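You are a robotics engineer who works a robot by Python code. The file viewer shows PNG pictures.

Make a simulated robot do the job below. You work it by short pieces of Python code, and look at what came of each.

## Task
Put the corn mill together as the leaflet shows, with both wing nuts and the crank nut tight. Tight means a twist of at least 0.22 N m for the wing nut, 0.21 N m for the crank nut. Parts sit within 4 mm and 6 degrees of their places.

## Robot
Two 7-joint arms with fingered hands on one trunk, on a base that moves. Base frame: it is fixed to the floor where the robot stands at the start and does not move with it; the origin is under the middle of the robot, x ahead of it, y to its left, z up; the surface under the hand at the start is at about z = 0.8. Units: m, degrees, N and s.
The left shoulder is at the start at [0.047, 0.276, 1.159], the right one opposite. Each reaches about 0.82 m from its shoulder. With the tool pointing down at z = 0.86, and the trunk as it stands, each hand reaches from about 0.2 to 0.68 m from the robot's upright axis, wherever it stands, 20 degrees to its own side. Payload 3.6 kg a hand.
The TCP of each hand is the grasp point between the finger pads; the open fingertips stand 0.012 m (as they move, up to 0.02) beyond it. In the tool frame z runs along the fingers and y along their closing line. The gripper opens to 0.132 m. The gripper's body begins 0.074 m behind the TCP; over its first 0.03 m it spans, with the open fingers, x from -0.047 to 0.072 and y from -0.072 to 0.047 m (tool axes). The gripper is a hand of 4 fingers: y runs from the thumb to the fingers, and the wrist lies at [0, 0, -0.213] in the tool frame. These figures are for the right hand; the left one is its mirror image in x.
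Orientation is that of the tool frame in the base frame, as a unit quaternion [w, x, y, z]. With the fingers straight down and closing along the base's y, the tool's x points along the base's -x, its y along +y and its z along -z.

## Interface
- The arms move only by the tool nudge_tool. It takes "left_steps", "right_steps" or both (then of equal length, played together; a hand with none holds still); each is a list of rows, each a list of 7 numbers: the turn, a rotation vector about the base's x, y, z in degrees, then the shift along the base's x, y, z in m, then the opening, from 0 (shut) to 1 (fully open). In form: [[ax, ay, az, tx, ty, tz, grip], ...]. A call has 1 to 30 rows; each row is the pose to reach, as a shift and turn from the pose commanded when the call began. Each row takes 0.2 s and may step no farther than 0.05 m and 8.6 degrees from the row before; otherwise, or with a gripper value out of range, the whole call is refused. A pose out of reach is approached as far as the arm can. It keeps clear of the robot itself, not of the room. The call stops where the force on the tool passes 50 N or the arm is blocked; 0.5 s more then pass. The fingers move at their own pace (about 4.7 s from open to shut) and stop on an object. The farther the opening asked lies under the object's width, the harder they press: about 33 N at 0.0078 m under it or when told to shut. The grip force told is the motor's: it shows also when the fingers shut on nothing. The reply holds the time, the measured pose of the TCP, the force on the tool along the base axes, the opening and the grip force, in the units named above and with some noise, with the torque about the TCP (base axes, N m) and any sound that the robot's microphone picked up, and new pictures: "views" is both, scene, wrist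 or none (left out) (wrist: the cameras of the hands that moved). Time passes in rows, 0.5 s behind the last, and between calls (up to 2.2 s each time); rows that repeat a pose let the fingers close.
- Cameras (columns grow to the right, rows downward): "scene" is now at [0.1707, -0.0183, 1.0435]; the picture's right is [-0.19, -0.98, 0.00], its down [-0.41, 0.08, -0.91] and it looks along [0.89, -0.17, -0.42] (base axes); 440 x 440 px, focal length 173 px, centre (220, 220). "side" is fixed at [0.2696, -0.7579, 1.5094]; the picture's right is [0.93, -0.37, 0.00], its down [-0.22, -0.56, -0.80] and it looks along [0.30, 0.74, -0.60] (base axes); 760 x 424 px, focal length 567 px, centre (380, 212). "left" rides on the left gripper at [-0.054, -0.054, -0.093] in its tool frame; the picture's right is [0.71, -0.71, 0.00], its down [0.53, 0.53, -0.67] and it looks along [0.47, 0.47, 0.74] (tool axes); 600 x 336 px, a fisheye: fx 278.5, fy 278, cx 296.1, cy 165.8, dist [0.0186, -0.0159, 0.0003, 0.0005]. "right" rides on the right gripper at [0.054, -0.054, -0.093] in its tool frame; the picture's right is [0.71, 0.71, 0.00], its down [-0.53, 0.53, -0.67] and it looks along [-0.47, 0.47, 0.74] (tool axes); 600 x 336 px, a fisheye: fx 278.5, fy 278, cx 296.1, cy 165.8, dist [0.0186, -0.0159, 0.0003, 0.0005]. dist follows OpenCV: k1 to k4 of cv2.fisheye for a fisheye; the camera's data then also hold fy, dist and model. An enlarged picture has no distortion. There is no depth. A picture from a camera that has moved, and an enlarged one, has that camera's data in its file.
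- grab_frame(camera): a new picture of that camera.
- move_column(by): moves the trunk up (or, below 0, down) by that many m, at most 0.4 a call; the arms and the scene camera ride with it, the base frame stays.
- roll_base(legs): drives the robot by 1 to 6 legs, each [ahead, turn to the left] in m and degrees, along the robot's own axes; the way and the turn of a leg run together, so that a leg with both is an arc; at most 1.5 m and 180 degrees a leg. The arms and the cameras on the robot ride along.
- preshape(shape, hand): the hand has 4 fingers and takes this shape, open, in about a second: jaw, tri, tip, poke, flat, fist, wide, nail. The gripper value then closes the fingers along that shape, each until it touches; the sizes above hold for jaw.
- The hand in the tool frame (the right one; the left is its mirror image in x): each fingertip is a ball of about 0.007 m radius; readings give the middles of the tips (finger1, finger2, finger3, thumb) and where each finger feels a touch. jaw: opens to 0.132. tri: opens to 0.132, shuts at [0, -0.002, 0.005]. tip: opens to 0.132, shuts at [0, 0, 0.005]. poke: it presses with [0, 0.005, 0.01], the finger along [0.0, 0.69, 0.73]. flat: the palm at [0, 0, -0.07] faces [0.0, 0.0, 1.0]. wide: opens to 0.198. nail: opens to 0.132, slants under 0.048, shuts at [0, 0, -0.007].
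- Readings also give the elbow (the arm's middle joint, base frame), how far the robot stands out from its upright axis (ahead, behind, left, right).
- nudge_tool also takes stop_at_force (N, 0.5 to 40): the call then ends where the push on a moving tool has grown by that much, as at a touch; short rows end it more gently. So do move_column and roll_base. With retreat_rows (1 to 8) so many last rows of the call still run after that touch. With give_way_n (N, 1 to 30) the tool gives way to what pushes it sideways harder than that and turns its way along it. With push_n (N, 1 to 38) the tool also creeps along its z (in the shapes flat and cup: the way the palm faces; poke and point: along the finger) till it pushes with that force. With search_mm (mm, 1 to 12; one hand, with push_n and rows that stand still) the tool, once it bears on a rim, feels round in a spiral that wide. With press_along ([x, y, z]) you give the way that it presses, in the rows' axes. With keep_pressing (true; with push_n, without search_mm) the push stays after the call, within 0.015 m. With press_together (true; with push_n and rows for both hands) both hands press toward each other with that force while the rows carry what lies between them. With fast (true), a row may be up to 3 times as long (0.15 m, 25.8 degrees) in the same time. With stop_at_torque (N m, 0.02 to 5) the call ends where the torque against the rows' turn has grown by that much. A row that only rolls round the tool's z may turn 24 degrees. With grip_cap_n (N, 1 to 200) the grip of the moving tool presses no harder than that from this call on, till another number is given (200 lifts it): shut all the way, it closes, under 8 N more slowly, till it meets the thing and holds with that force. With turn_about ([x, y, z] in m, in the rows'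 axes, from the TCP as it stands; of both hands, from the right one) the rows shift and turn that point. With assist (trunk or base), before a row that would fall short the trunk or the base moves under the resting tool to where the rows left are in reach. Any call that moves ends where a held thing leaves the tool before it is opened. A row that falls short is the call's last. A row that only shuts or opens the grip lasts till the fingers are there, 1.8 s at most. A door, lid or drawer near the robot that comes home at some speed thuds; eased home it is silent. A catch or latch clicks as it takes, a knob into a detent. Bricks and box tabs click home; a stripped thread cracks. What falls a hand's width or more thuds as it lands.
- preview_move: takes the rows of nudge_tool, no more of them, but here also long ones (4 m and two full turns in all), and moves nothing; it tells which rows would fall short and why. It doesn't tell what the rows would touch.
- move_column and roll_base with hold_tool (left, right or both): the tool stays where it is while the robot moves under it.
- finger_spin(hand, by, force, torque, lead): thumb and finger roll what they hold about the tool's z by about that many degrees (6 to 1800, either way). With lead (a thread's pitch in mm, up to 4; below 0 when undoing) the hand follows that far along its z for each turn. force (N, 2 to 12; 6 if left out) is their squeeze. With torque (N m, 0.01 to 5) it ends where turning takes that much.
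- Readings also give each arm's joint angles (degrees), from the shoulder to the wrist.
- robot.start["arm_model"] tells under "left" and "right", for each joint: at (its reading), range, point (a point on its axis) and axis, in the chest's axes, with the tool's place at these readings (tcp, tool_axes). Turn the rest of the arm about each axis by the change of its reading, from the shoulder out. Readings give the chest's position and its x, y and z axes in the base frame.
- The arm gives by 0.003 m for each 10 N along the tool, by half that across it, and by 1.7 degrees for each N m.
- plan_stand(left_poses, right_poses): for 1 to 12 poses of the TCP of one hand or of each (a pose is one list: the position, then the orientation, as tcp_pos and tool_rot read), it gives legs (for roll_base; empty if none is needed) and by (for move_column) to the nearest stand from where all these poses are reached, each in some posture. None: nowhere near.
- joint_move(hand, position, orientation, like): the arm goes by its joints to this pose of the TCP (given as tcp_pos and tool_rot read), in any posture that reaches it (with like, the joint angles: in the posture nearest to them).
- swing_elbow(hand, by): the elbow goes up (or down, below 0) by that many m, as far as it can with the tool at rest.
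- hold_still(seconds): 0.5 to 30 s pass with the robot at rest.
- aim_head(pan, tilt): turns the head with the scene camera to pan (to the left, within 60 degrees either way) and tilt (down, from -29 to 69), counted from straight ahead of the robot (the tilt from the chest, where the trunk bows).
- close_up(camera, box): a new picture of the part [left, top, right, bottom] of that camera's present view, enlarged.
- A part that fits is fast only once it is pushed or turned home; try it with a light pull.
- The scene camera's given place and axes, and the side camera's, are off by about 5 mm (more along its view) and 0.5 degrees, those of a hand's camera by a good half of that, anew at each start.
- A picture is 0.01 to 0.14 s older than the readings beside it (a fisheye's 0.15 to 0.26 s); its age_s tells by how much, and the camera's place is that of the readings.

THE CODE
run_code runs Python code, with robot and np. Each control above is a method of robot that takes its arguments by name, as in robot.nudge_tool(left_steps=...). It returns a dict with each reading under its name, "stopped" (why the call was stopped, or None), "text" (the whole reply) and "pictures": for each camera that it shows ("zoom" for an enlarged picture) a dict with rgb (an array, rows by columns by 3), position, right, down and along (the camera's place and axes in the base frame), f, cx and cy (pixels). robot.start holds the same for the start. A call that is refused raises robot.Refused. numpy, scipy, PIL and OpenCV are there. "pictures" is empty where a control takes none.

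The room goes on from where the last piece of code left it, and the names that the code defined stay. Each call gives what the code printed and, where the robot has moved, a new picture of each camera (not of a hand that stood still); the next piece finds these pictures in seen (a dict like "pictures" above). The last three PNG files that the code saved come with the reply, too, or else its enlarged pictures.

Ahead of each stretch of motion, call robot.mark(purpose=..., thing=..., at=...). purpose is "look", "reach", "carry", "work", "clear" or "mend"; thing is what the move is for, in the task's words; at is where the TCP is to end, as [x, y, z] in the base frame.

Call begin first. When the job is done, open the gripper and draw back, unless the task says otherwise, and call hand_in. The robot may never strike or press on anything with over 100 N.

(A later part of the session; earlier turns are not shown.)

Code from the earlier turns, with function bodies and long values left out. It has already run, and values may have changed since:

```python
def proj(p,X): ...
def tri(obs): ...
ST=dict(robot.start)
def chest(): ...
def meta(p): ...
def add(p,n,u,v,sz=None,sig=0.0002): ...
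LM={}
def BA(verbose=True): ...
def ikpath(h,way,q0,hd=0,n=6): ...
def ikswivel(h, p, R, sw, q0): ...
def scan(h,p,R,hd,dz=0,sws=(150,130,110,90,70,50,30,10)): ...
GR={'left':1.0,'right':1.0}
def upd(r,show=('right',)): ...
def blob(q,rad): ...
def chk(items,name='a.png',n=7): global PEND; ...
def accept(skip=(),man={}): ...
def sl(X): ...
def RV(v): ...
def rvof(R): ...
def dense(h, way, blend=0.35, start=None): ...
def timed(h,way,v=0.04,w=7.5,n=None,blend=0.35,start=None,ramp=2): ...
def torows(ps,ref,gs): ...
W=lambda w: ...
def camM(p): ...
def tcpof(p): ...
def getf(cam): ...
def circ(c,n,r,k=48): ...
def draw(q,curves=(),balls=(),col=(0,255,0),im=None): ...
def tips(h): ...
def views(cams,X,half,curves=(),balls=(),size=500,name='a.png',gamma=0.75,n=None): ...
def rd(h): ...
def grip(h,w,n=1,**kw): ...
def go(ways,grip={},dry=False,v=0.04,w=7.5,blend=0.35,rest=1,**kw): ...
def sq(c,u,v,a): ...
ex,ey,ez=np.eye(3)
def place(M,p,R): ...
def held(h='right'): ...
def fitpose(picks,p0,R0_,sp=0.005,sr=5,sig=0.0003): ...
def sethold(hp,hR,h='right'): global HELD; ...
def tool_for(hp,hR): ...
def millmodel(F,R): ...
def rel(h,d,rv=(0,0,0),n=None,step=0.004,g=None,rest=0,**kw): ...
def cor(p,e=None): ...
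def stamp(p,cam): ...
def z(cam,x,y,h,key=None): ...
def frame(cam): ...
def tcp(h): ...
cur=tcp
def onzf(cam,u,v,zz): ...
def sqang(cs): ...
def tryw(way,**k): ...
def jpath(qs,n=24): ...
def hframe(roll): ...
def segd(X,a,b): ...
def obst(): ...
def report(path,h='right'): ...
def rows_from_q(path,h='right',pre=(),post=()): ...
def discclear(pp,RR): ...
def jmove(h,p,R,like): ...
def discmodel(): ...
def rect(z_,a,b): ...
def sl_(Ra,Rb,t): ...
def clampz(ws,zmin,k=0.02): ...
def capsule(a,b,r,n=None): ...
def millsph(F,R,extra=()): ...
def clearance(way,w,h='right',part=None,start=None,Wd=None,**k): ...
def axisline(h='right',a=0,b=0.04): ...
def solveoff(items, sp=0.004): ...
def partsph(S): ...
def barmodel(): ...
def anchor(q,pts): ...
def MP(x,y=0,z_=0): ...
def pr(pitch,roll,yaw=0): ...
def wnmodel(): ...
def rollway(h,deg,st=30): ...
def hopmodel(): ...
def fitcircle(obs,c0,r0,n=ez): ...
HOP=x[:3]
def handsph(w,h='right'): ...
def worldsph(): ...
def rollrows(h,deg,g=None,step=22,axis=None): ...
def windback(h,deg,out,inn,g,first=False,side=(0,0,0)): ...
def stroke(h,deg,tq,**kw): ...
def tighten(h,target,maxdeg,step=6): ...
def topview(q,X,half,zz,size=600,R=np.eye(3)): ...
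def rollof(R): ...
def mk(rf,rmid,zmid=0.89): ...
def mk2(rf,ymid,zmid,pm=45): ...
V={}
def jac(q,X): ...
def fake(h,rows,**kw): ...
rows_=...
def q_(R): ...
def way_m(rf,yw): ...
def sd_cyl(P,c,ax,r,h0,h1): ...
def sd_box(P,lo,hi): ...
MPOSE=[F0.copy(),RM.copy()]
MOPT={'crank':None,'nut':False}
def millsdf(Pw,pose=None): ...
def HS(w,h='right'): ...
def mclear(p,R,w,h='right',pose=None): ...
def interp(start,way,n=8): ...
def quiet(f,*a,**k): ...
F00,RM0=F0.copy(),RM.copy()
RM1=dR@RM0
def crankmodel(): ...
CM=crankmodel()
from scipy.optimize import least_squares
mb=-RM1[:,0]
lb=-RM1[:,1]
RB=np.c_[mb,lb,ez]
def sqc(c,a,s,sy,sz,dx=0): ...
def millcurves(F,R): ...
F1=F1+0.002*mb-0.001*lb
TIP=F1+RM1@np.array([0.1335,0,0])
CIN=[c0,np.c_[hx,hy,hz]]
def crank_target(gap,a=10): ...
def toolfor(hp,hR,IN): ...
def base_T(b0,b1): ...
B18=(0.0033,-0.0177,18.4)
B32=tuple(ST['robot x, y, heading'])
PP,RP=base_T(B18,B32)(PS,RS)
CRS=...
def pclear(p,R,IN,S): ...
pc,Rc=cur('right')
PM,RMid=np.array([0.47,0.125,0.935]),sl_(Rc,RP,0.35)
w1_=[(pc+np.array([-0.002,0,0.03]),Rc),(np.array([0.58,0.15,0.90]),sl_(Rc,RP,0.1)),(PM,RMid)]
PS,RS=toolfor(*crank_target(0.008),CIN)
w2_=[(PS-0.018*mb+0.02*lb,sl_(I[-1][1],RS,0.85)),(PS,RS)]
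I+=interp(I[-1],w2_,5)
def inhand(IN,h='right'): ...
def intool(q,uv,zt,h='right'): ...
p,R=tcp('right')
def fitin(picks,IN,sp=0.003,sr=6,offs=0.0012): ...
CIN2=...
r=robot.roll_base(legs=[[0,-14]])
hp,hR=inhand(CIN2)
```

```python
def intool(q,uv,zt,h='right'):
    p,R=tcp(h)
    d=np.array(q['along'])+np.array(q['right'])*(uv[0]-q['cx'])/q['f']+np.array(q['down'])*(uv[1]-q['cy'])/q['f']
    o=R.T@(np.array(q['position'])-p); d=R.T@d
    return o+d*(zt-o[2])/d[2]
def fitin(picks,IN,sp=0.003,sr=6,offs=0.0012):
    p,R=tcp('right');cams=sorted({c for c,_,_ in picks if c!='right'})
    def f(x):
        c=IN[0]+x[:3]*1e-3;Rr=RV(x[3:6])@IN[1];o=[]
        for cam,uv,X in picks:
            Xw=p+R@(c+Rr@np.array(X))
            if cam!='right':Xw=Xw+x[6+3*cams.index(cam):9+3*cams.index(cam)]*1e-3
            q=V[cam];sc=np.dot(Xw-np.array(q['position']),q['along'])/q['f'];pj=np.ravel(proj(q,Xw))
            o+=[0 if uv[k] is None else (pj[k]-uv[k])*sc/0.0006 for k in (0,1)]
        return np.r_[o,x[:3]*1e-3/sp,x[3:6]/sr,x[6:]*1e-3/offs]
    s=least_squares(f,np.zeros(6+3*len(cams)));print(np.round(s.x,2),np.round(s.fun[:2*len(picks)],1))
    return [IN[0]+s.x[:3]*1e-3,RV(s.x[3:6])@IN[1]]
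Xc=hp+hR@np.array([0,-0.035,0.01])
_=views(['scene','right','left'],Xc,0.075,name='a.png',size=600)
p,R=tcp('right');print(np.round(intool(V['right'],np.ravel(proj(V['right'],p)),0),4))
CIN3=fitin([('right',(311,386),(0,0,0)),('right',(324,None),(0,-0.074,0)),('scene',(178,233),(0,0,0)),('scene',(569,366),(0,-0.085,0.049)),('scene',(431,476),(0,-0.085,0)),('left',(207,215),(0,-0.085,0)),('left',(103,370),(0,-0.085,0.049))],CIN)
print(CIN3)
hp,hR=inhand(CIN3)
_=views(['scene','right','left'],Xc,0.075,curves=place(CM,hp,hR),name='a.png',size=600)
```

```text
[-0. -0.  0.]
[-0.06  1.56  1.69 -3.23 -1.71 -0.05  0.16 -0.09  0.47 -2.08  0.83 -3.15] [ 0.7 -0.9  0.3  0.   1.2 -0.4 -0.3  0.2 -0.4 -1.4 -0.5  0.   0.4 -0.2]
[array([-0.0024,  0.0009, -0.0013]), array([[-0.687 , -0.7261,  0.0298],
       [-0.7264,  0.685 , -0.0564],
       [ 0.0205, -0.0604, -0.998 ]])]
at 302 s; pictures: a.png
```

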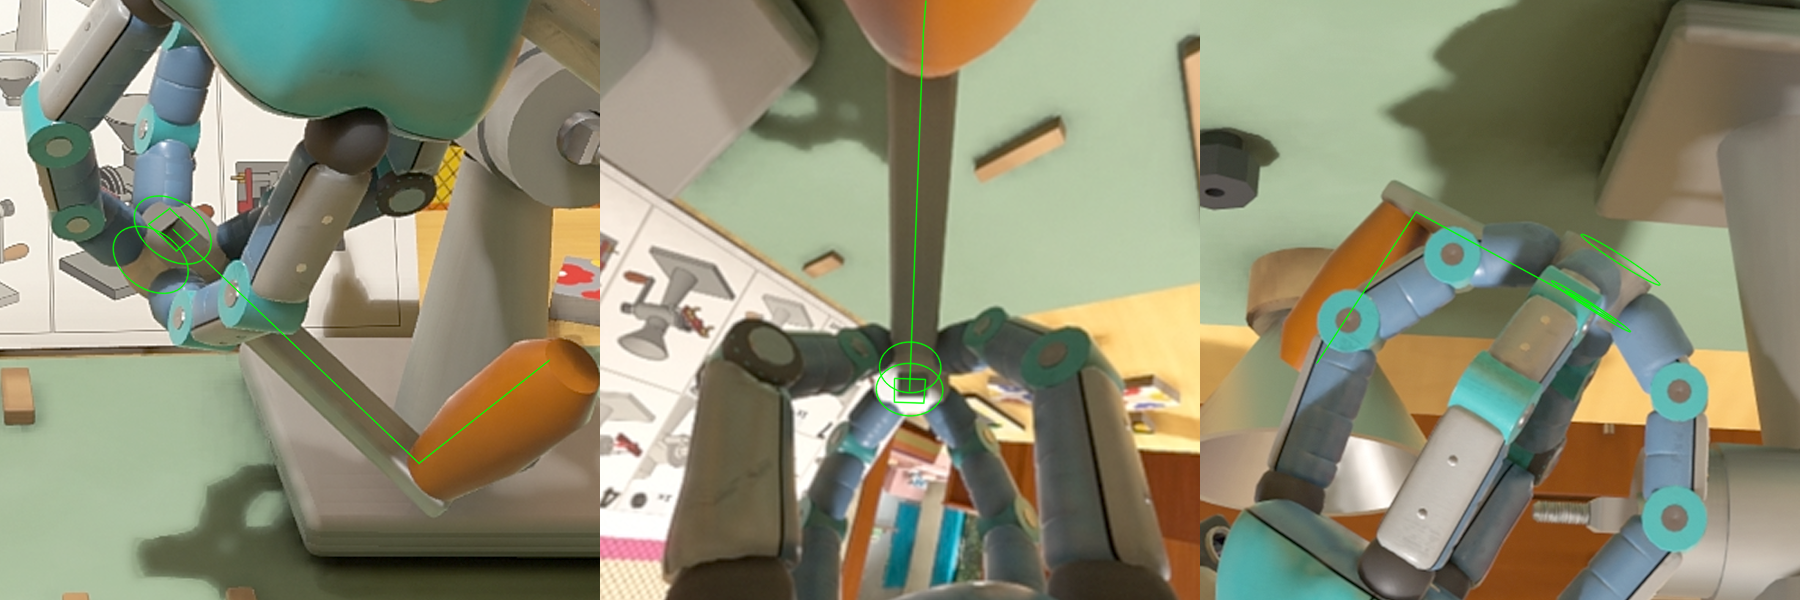

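```python
CIN=[np.array([-0.0003,-0.0008,-0.0045]),CIN3[1]]
PS,RS=toolfor(*crank_target(0.008),CIN)
pc,Rc=cur('right')
w2_=[(PS-0.016*mb+0.025*lb,sl_(Rc,RS,0.85)),(PS,RS)]
ok=go({'right':w2_},dry=True,v=0.03,w=6)
I=interp((pc,Rc),w2_,6)
print([int(1000*mclear(a,b,0.024)) for a,b in I]);print([tuple(np.round(pclear(a,b,CIN,CRS),3).tolist()) for a,b in I])
scan('right',PS,RS,0,sws=(130,110,90,70))
if ok:
    r=go({'right':w2_},v=0.02,w=6,rest=2)
    print(ST['right_elbow'])
    hp,hR=inhand(CIN)
    cv=place(CM,hp,hR)+[np.array([TIP-0.03*mb,TIP+0.03*mb]),circ(TIP,mb,0.003)]
    _=views(['left','right','side','scene'],TIP-0.01*mb-0.03*ez,0.07,curves=cv,name='a.png',size=800,n=2)
```

```text
15 rows: every row is in reach
[38, 34, 37, 32, 24, 20, 16, 14, 11, 10, 10, 11]
[(0.075, 0.875), (0.064, 0.869), (0.054, 0.865), (0.044, 0.862), (0.032, 0.859), (0.024, 0.859), (0.02, 0.858), (0.015, 0.858), (0.011, 0.858), (0.007, 0.857), (0.004, 0.857), (0.001, 0.857)]
   130 [  64.   51. -101.  138.  -27. -116.   74.] -- [ 0.42 -0.36  1.07]
   110 [  44.   52.  -80.  138.  -37. -105.   57.] OK [ 0.38 -0.4   1.  ]
   90 [ 26.  46. -61. 137. -44. -93.  42.] OK [ 0.31 -0.41  0.93]
   70 [ 11.  35. -46. 137. -48. -79.  29.] OK [ 0.24 -0.4   0.88]
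t 306.2 stopped: None | left_mean force: [-0.04, 0.09, 0.24] / right_mean force: [0.2, -0.23, -1.0] / right_touch: [[0.014, -0.0008, 0.0022], [0.0011, 0.0102, 0.0015], [-0.0113, -0.0009, 0.0005], [0.0018, -0.0144, 0.0017]] / right joints allow a turn about the tool's z of: [180.0, -240.0]
  right [ 0.4939 -0.0989  0.9541] z [ 0.989  0.131 -0.063] x [-0.142  0.789 -0.598] F [-0.6, 0.1, -1.5] T [-0.01, -0.03, -0.01] w 0.0319 g 33.0 q [31.1, 47.7, -65.1, 137.5, -41.6, -96.8, 45.8]
  miss [-0.2  1.2  0.9] [-0.14 -0.01 -0.23]
[0.3326, -0.4128, 0.9504]
at 306 s; pictures: scene, right, side, a.png
```

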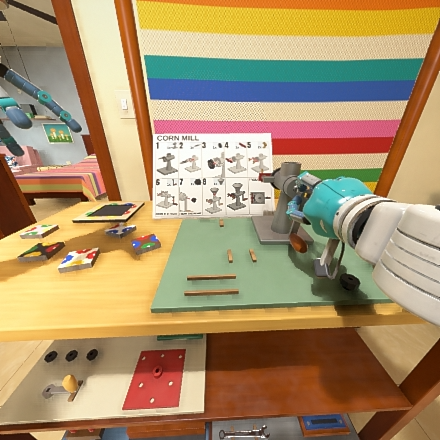

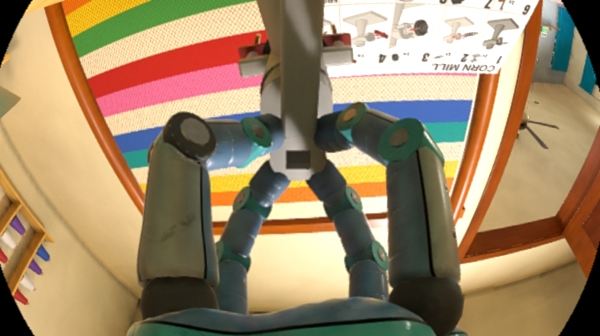

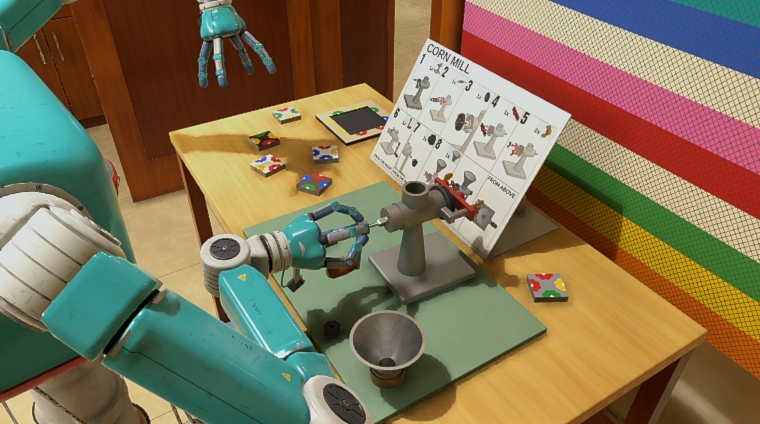

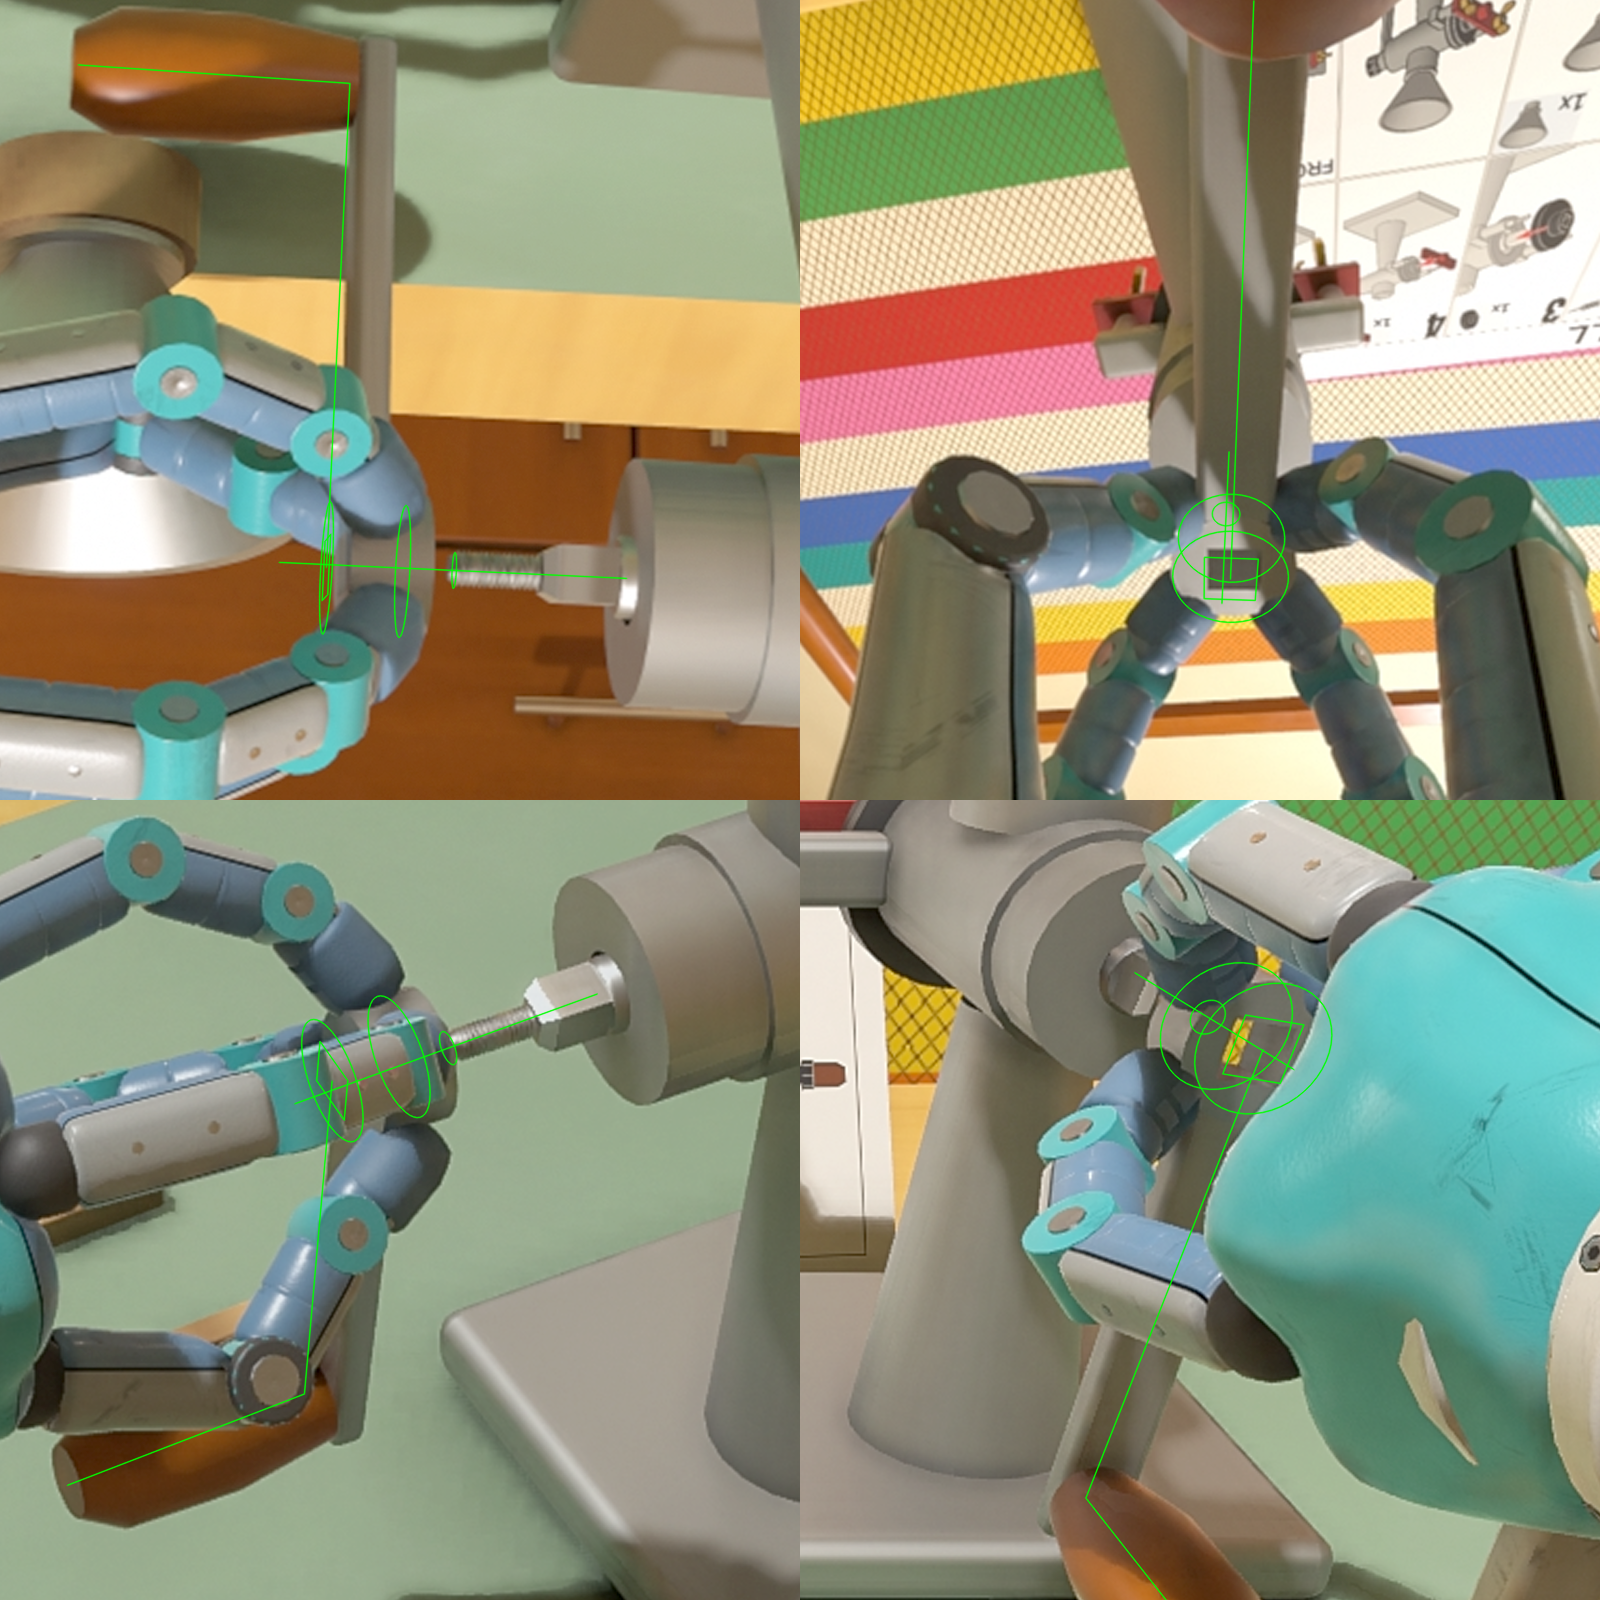

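```python
r=rel('right',0.0165*mb-0.0005*lb,step=0.004,rest=2,stop_at_force=3)
hp,hR=inhand(CIN)
cv=place(CM,hp,hR)+[np.array([TIP-0.03*mb,TIP+0.03*mb]),circ(TIP,mb,0.003)]
_=views(['left','right','side','scene'],TIP+0.008*mb,0.028,name='a.png',size=800,n=2)
```

```text
t 308.1 stopped: None | left_mean force: [-0.16, 0.33, -0.18] / right_mean force: [0.18, -0.09, -0.73] / right_touch: [[0.0132, -0.0015, 0.0014], [0.001, 0.0097, 0.0022], [-0.0118, -0.0012, 0.0011], [0.0011, -0.013, 0.0015]] / right joints allow a turn about the tool's z of: [190.0, -250.0]
  right [ 0.51   -0.098   0.9534] z [ 0.989  0.13  -0.064] x [-0.142  0.789 -0.597] F [-0.5, -0.2, -1.0] T [0.01, -0.02, 0.02] w 0.0316 g 33.1 q [31.8, 48.3, -63.5, 135.3, -39.6, -94.5, 46.8]
at 308 s; pictures: scene, right, side, a.png
```

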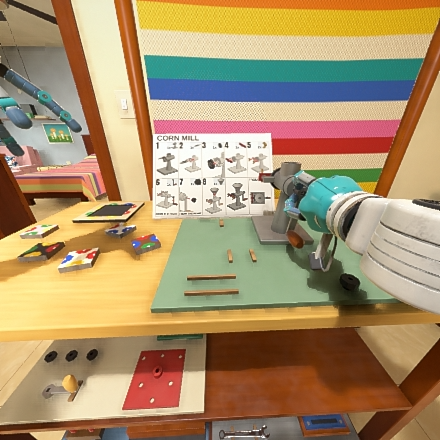

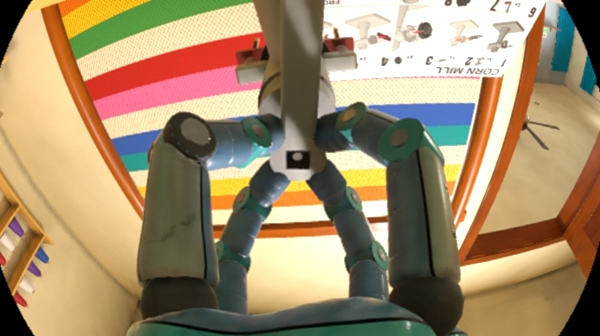

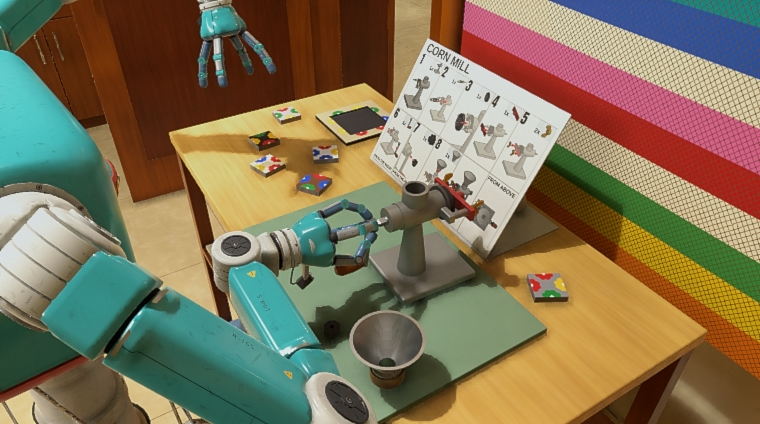

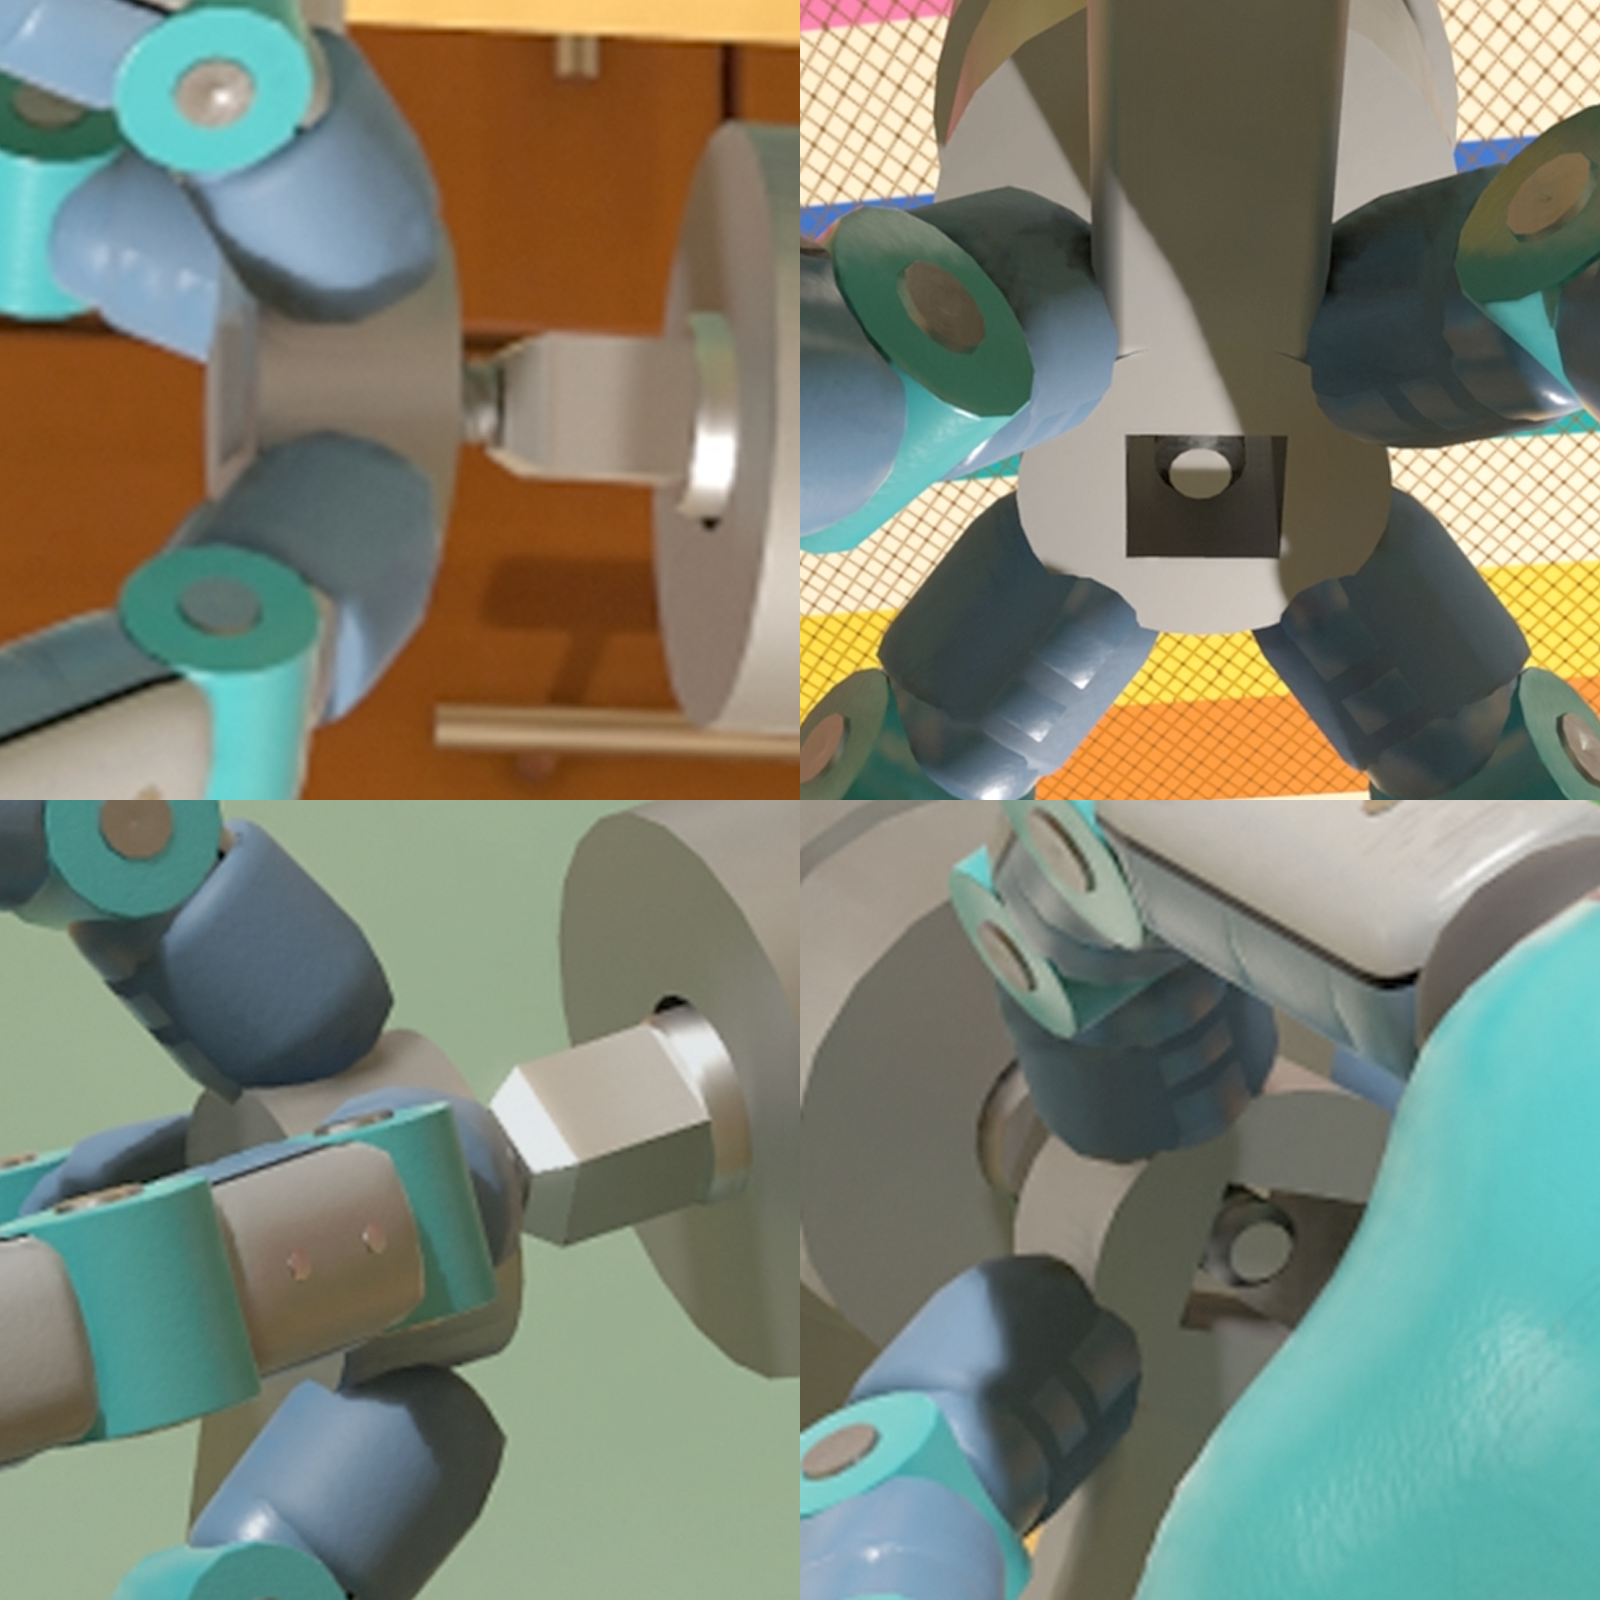

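```python
pa_,_R=tcp('right'); g=GR['right']
dl=-0.0003*lb+0.0002*ez
rows=[[0,0,0,*(dl+d*mb),g] for d in (0.002,0.004,0.006,0.008,0.0105,0.013,0.015,0.0165,0.018,0.0195,0.021)]
r=rows_('right',rows,stop_at_force=5)
print(np.round(RB.T@(tcp('right')[0]-pa_),4),[l for l in r['text'].split('\n') if 'sound' in l or 'click' in l])
_=views(['left','right','side','scene'],TIP+0.018*mb,0.028,name='a.png',size=800,n=2)
```

```text
t 311.2 stopped: stopped in row 11 (right hand): the force on the tool changed by as much as was asked; the commanded pose now lies on the row's line, as far along as the tool got | right_touch: [[0.0117, -0.0007, 0.0021], [0.0015, 0.0103, 0.003], [-0.0105, -0.001, 0.0005], [0.0012, -0.0128, 0.0023]] / right joints allow a turn about the tool's z of: [190.0, -300.0] / stopped in row 11 (right hand): the force on the tool changed by as much as was asked; the commanded pose now lies on the row's line, as far along as the tool got
  right [ 0.529  -0.0951  0.9544] z [ 0.989  0.131 -0.064] x [-0.143  0.789 -0.597] F [-3.0, -1.1, -1.3] T [-0.04, -0.05, 0.0] w 0.0316 g 33.5 q [32.8, 48.5, -61.7, 132.4, -37.3, -91.7, 47.6]
  tips [[0.0164, 0.0004, 0.0022], [-0.0001, 0.0142, 0.0026], [-0.0143, 0.0, 0.0005], [0.0, -0.0157, 0.0024]]
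[0.0192 0.0001 0.001 ] []
at 311 s; pictures: scene, right, side, a.png
```

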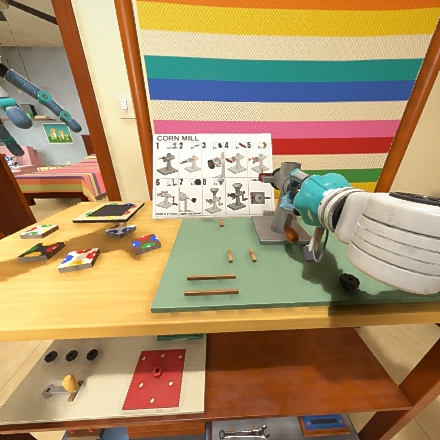

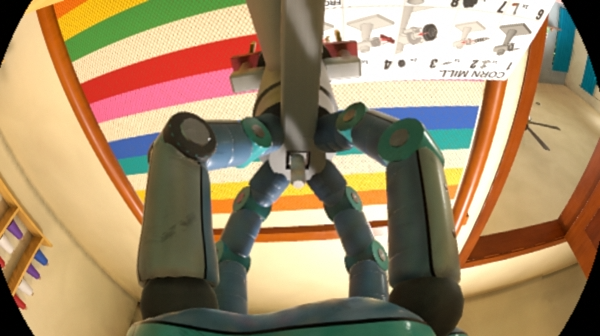

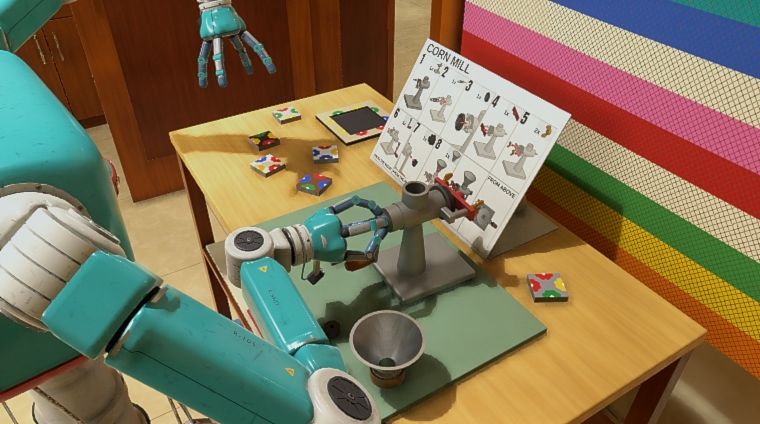

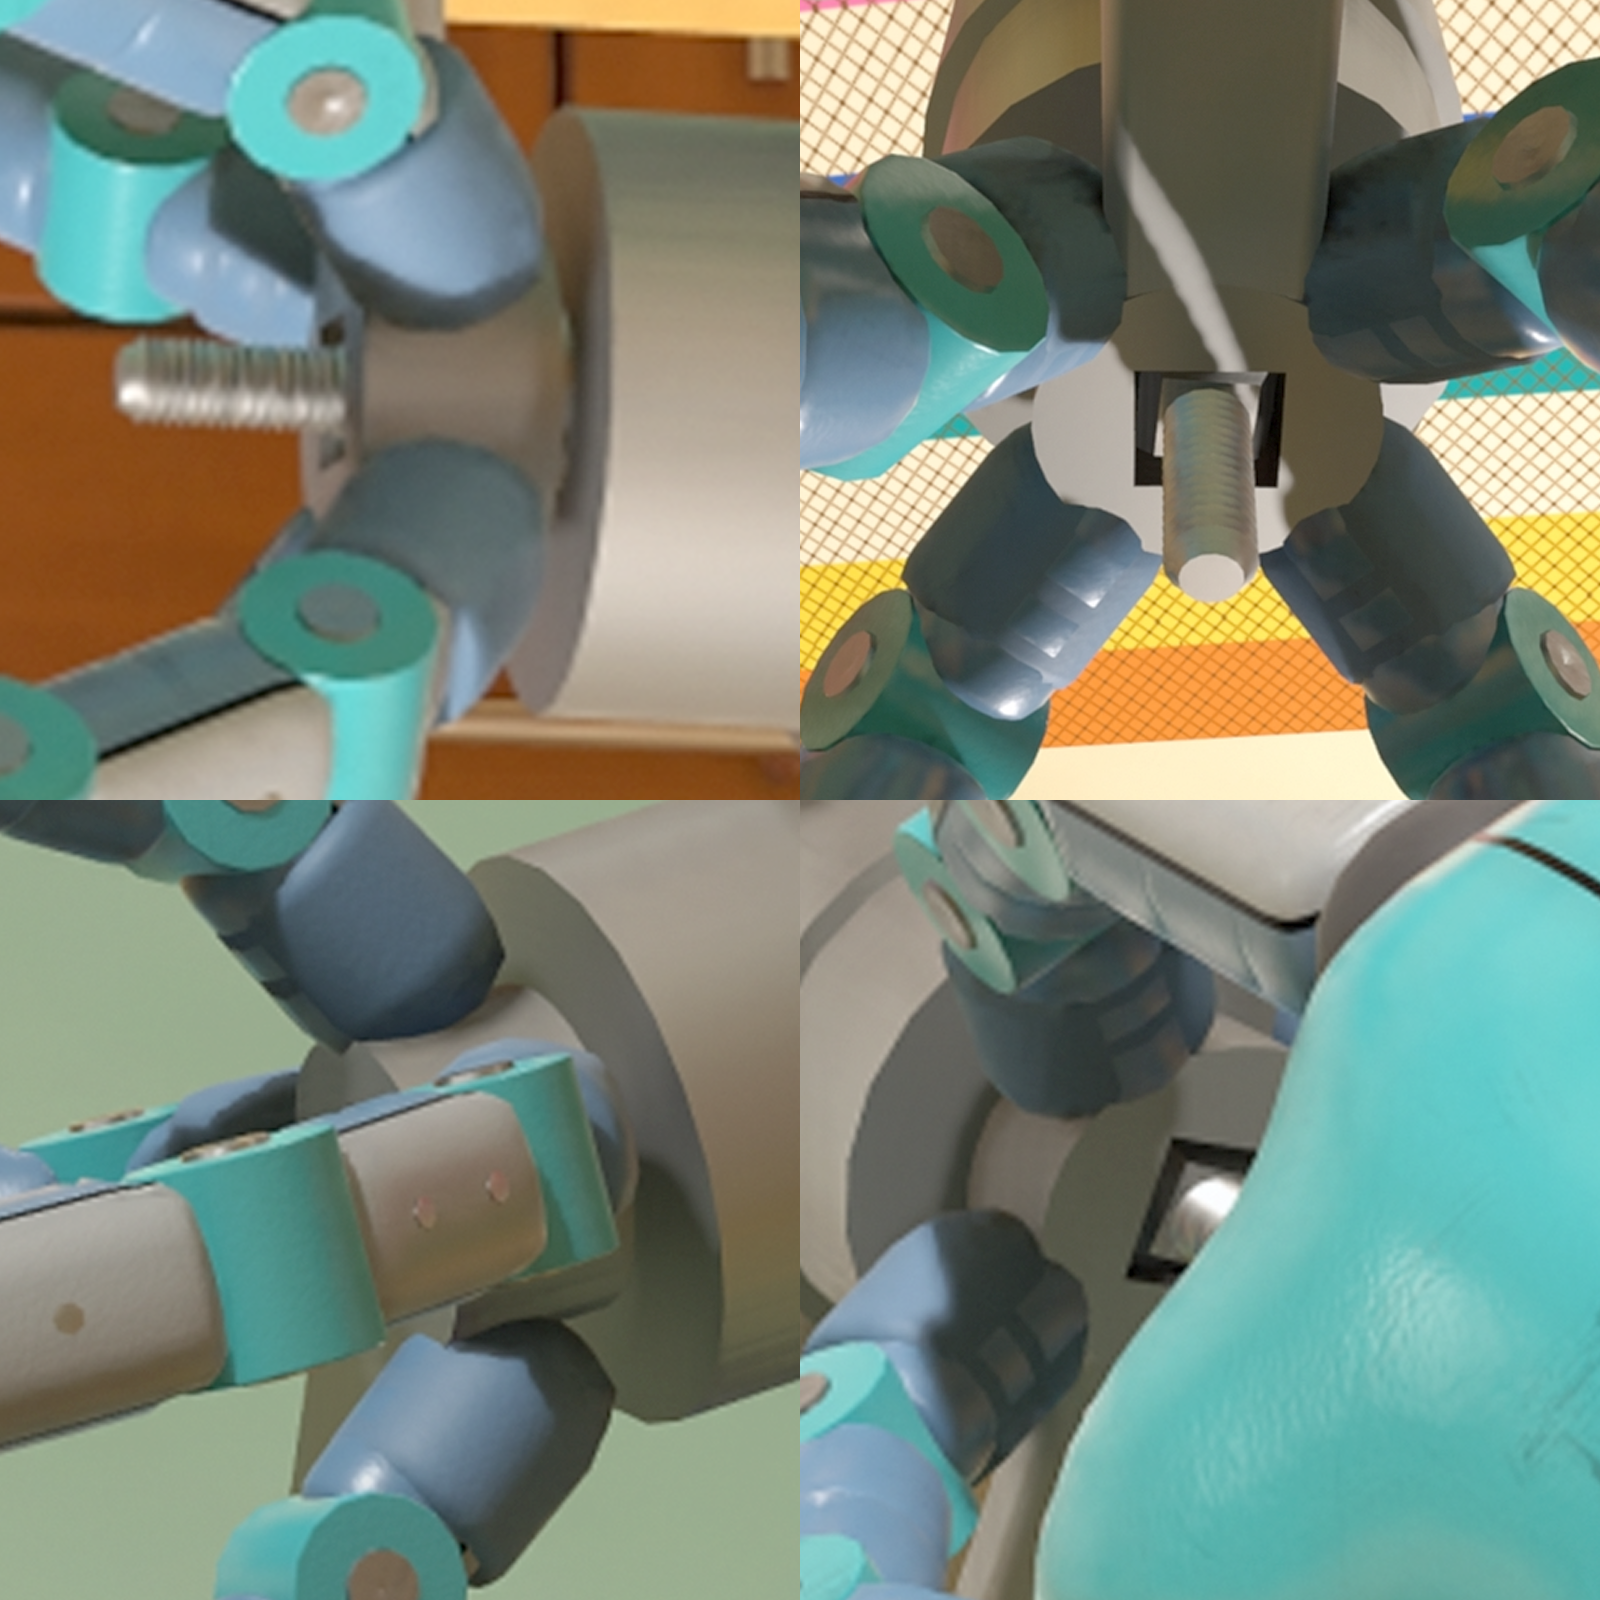

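```python
p,R=tcp('right'); hp,hR=inhand(CIN)
robot.mark(purpose='work',thing='crank',at=p.tolist())
rows=[[*(-a*mb),0,0,0,g] for a in (2.5,6,9,10)]
r=rows_('right',rows,stop_at_torque=0.35,turn_about=(hp-p).tolist())
print(np.round(RB.T@rvof(tcp('right')[1]@R.T),2))
CN=LM['cn'].copy()
def nutmodel(R_=0.0145):
    o=lambda zz:np.array([[R_*np.cos(a),R_*np.sin(a),zz] for a in np.radians(22.5+45*np.arange(9))])
    return [o(0),o(-0.012),circ(np.zeros(3),ez,0.0033),circ(np.array([0,0,-0.019]),ez,0.007)]
NM=nutmodel()
_=views(['left','scene'],CN-0.008*ez,0.025,curves=place(NM,CN,RM0),name='a.png',size=800)
```

```text
t 312.5 stopped: None | right_touch: [[0.0126, -0.0012, 0.0015], [0.0013, 0.0101, 0.0014], [-0.0113, -0.0004, 0.0004], [0.0011, -0.013, 0.0015]] / right joints allow a turn about the tool's z of: [190.0, -260.0]
  right [ 0.5292 -0.0944  0.953 ] z [ 0.991  0.12  -0.057] x [-0.124  0.678 -0.725] F [1.5, -0.6, 0.0] T [-0.03, -0.05, -0.03] w 0.0316 g 32.8 q [34.6, 48.9, -64.0, 132.2, -37.4, -93.6, 39.3]
  tips [[0.0164, 0.0004, 0.0022], [-0.0001, 0.0142, 0.0026], [-0.0143, 0.0, 0.0005], [0.0, -0.0157, 0.0024]]
[-9.74 -0.2  -0.02]
at 312 s; pictures: scene, right, side, a.png
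```

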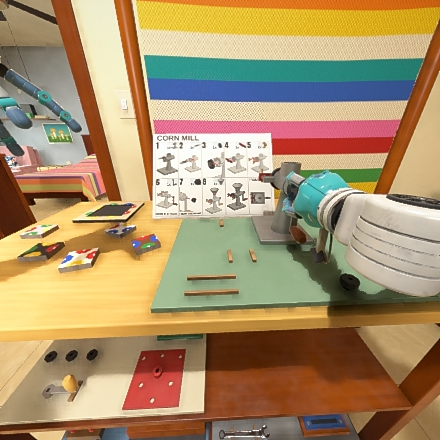

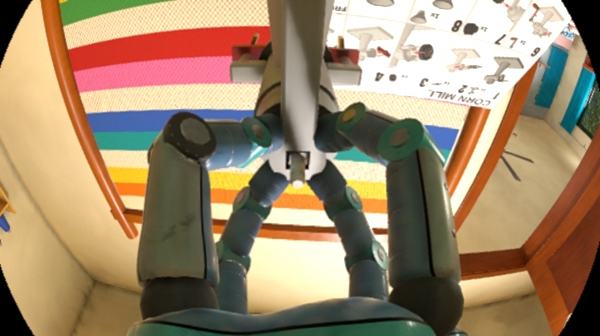

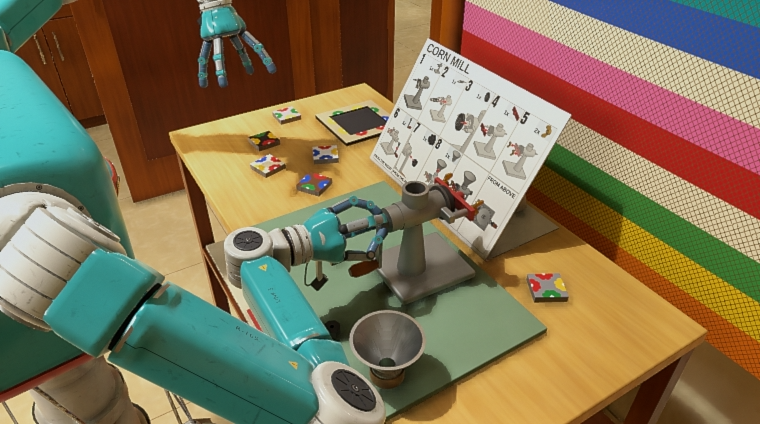

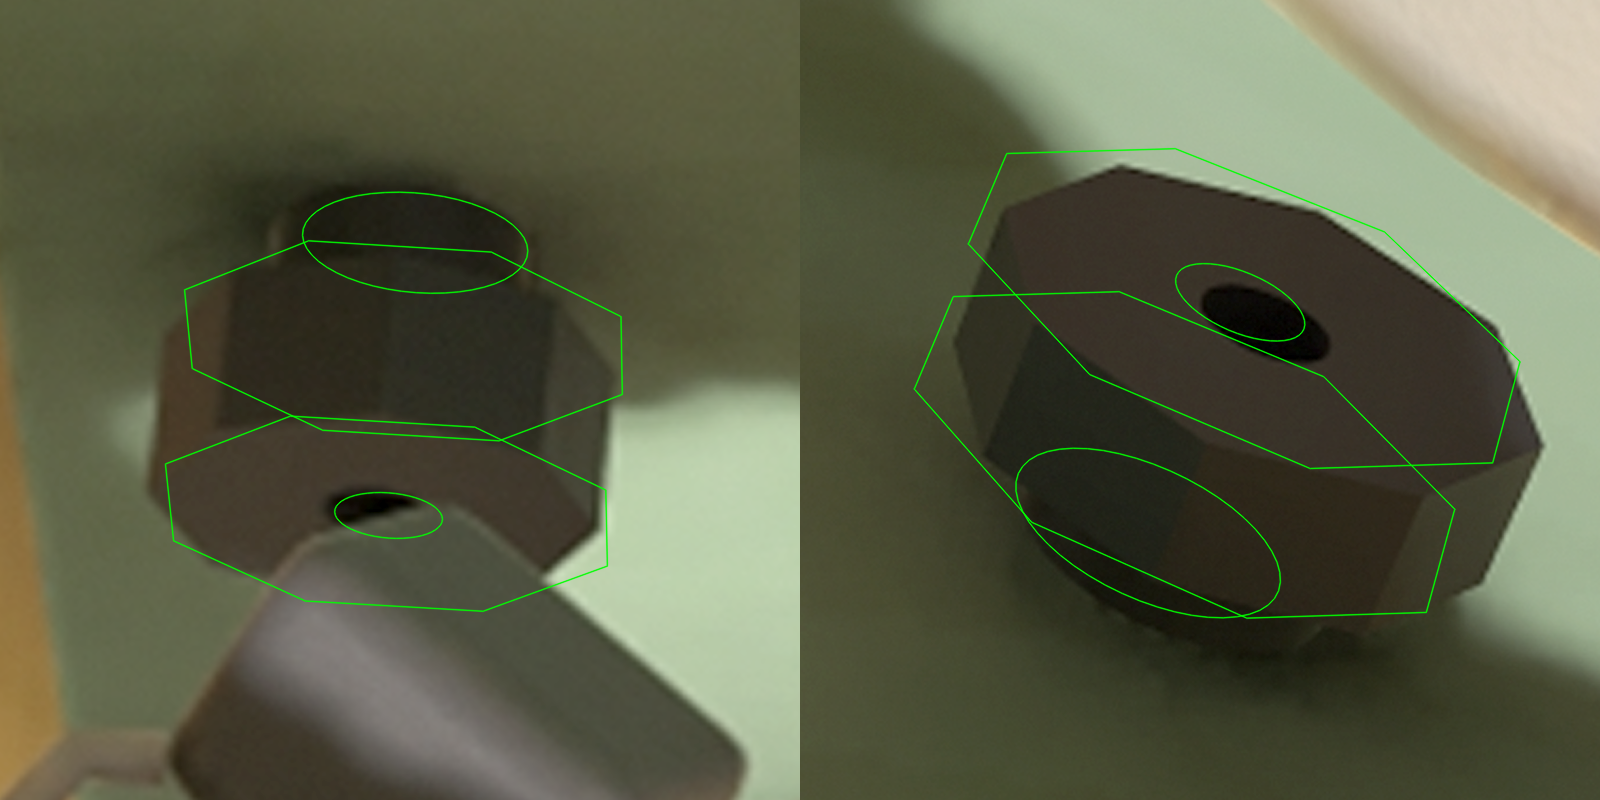

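```python
X,res=tri([(V['left'],373,507),(V['scene'],465,323)]);print(X,res)
CN=np.array([X[0],X[1],0.832])
F1=F1+0.001*mb; MPOSE[0]=F1.copy(); TIP=F1+RM1@np.array([0.1335,0,0]); MOPT['crank']=0
def hopsdf(Pw,H=None):
    H=HOP if H is None else H
    rr=np.hypot(Pw[:,0]-H[0],Pw[:,1]-H[1]);zz=Pw[:,2]-H[2]
    poly=np.array([(0,0),(0.053,0),(0.019,-0.05),(0.025,-0.065),(0.025,-0.08)]);d=np.full(len(Pw),9.)
    P=np.c_[rr,zz]
    for a,b in zip(poly[:-1],poly[1:]):
        t=np.clip((P-a)@(b-a)/((b-a)@(b-a)),0,1);d=np.minimum(d,np.linalg.norm(P-a-t[:,None]*(b-a),axis=1))
    return d
def allclear(p,R,w,h='right',hop=True):
    S=HS(w,h);Pw=p+S[:,:3]@R.T
    return (millsdf(Pw)-S[:,3]).min(),((hopsdf(Pw)-S[:,3]).min() if hop else 1),(Pw[:,2]-S[:,3]).min()-0.8135
def showclear(start,way,w,h='right',n=5,hop=True):
    c=np.array([allclear(a,b,w,h,hop) for a,b in interp(start,way,n)])
    for k,nm in enumerate(('mill','hop ','mat ')):print(nm,(1000*c[:,k]).astype(int).tolist())
    return c
pc,Rc=cur('right');r0=rollof(Rc);print(pc,r0)
RN=pr(90,144.2);print(np.degrees(np.arctan2(RN[1,0],RN[0,0])))
C={}
for nm,(pm,ym,p2) in {'a':((0.44,-0.075,0.905),-10,(0.412,-0.125,0.872)),'b':((0.44,-0.11,0.905),-25,(0.413,-0.145,0.872)),'c':((0.445,-0.055,0.91),0,(0.41,-0.11,0.872))}.items():
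    w_=[(pc-0.038*mb,Rc),(np.array(pm),pr(42,160+ym*0.6,ym)),(np.array(p2),pr(78,148+ym*0.5,ym*0.5)),(CN+0.022*ez,RN)]
    C[nm]=w_;ok,t=quiet(go,{'right':w_},dry=True,v=0.025,w=6);print(nm,t[:200]);showclear((pc,Rc),w_,0.042)
```

```text
[ 0.42   -0.1668  0.8319] [1.0, 1.0]
[ 0.5292 -0.0944  0.953 ] 165.18292214385775
166.64372202855583
a 19 rows: right hand would fall short: row 12, 13, 14, 15, 16, 17, 18, 19 (row 12: the arm would meet the robot's body; short by 0.007 m and 5.0 degrees; another posture of the arm reaches the last pos
mill [4, 6, 11, 17, 20, 16, 20, 26, 30, 38, 31, 27, 26, 30, 32, 34, 38, 42, 39, 37]
hop  [74, 72, 71, 70, 69, 74, 80, 88, 97, 106, 97, 88, 78, 70, 61, 52, 43, 34, 26, 18]
mat  [42, 42, 42, 42, 42, 48, 56, 64, 67, 60, 57, 52, 48, 43, 40, 37, 35, 32, 29, 27]
b 20 rows: right hand would fall short: row 12, 13, 14, 15, 16, 17, 18, 19, 20 (row 12: the arm would meet the robot's body; short by 0.004 m and 4.0 degrees; another posture of the arm reaches the last
mill [4, 6, 11, 17, 20, 20, 25, 26, 30, 31, 28, 28, 33, 39, 45, 44, 43, 42, 40, 37]
hop  [74, 72, 71, 70, 69, 69, 71, 73, 75, 78, 71, 65, 60, 54, 47, 41, 35, 29, 23, 18]
mat  [42, 42, 42, 42, 42, 49, 58, 67, 65, 58, 55, 51, 47, 43, 39, 37, 34, 32, 29, 27]
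c 19 rows: every row is in reach

mill [4, 6, 11, 17, 20, 14, 16, 24, 29, 36, 36, 27, 24, 24, 26, 28, 32, 39, 39, 37]
hop  [74, 72, 71, 70, 69, 77, 86, 96, 106, 117, 107, 98, 89, 81, 73, 62, 50, 39, 28, 18]
mat  [42, 42, 42, 42, 42, 49, 57, 67, 72, 67, 62, 56, 50, 45, 40, 37, 35, 32, 30, 27]
at 312 s; pictures: scene, side
```

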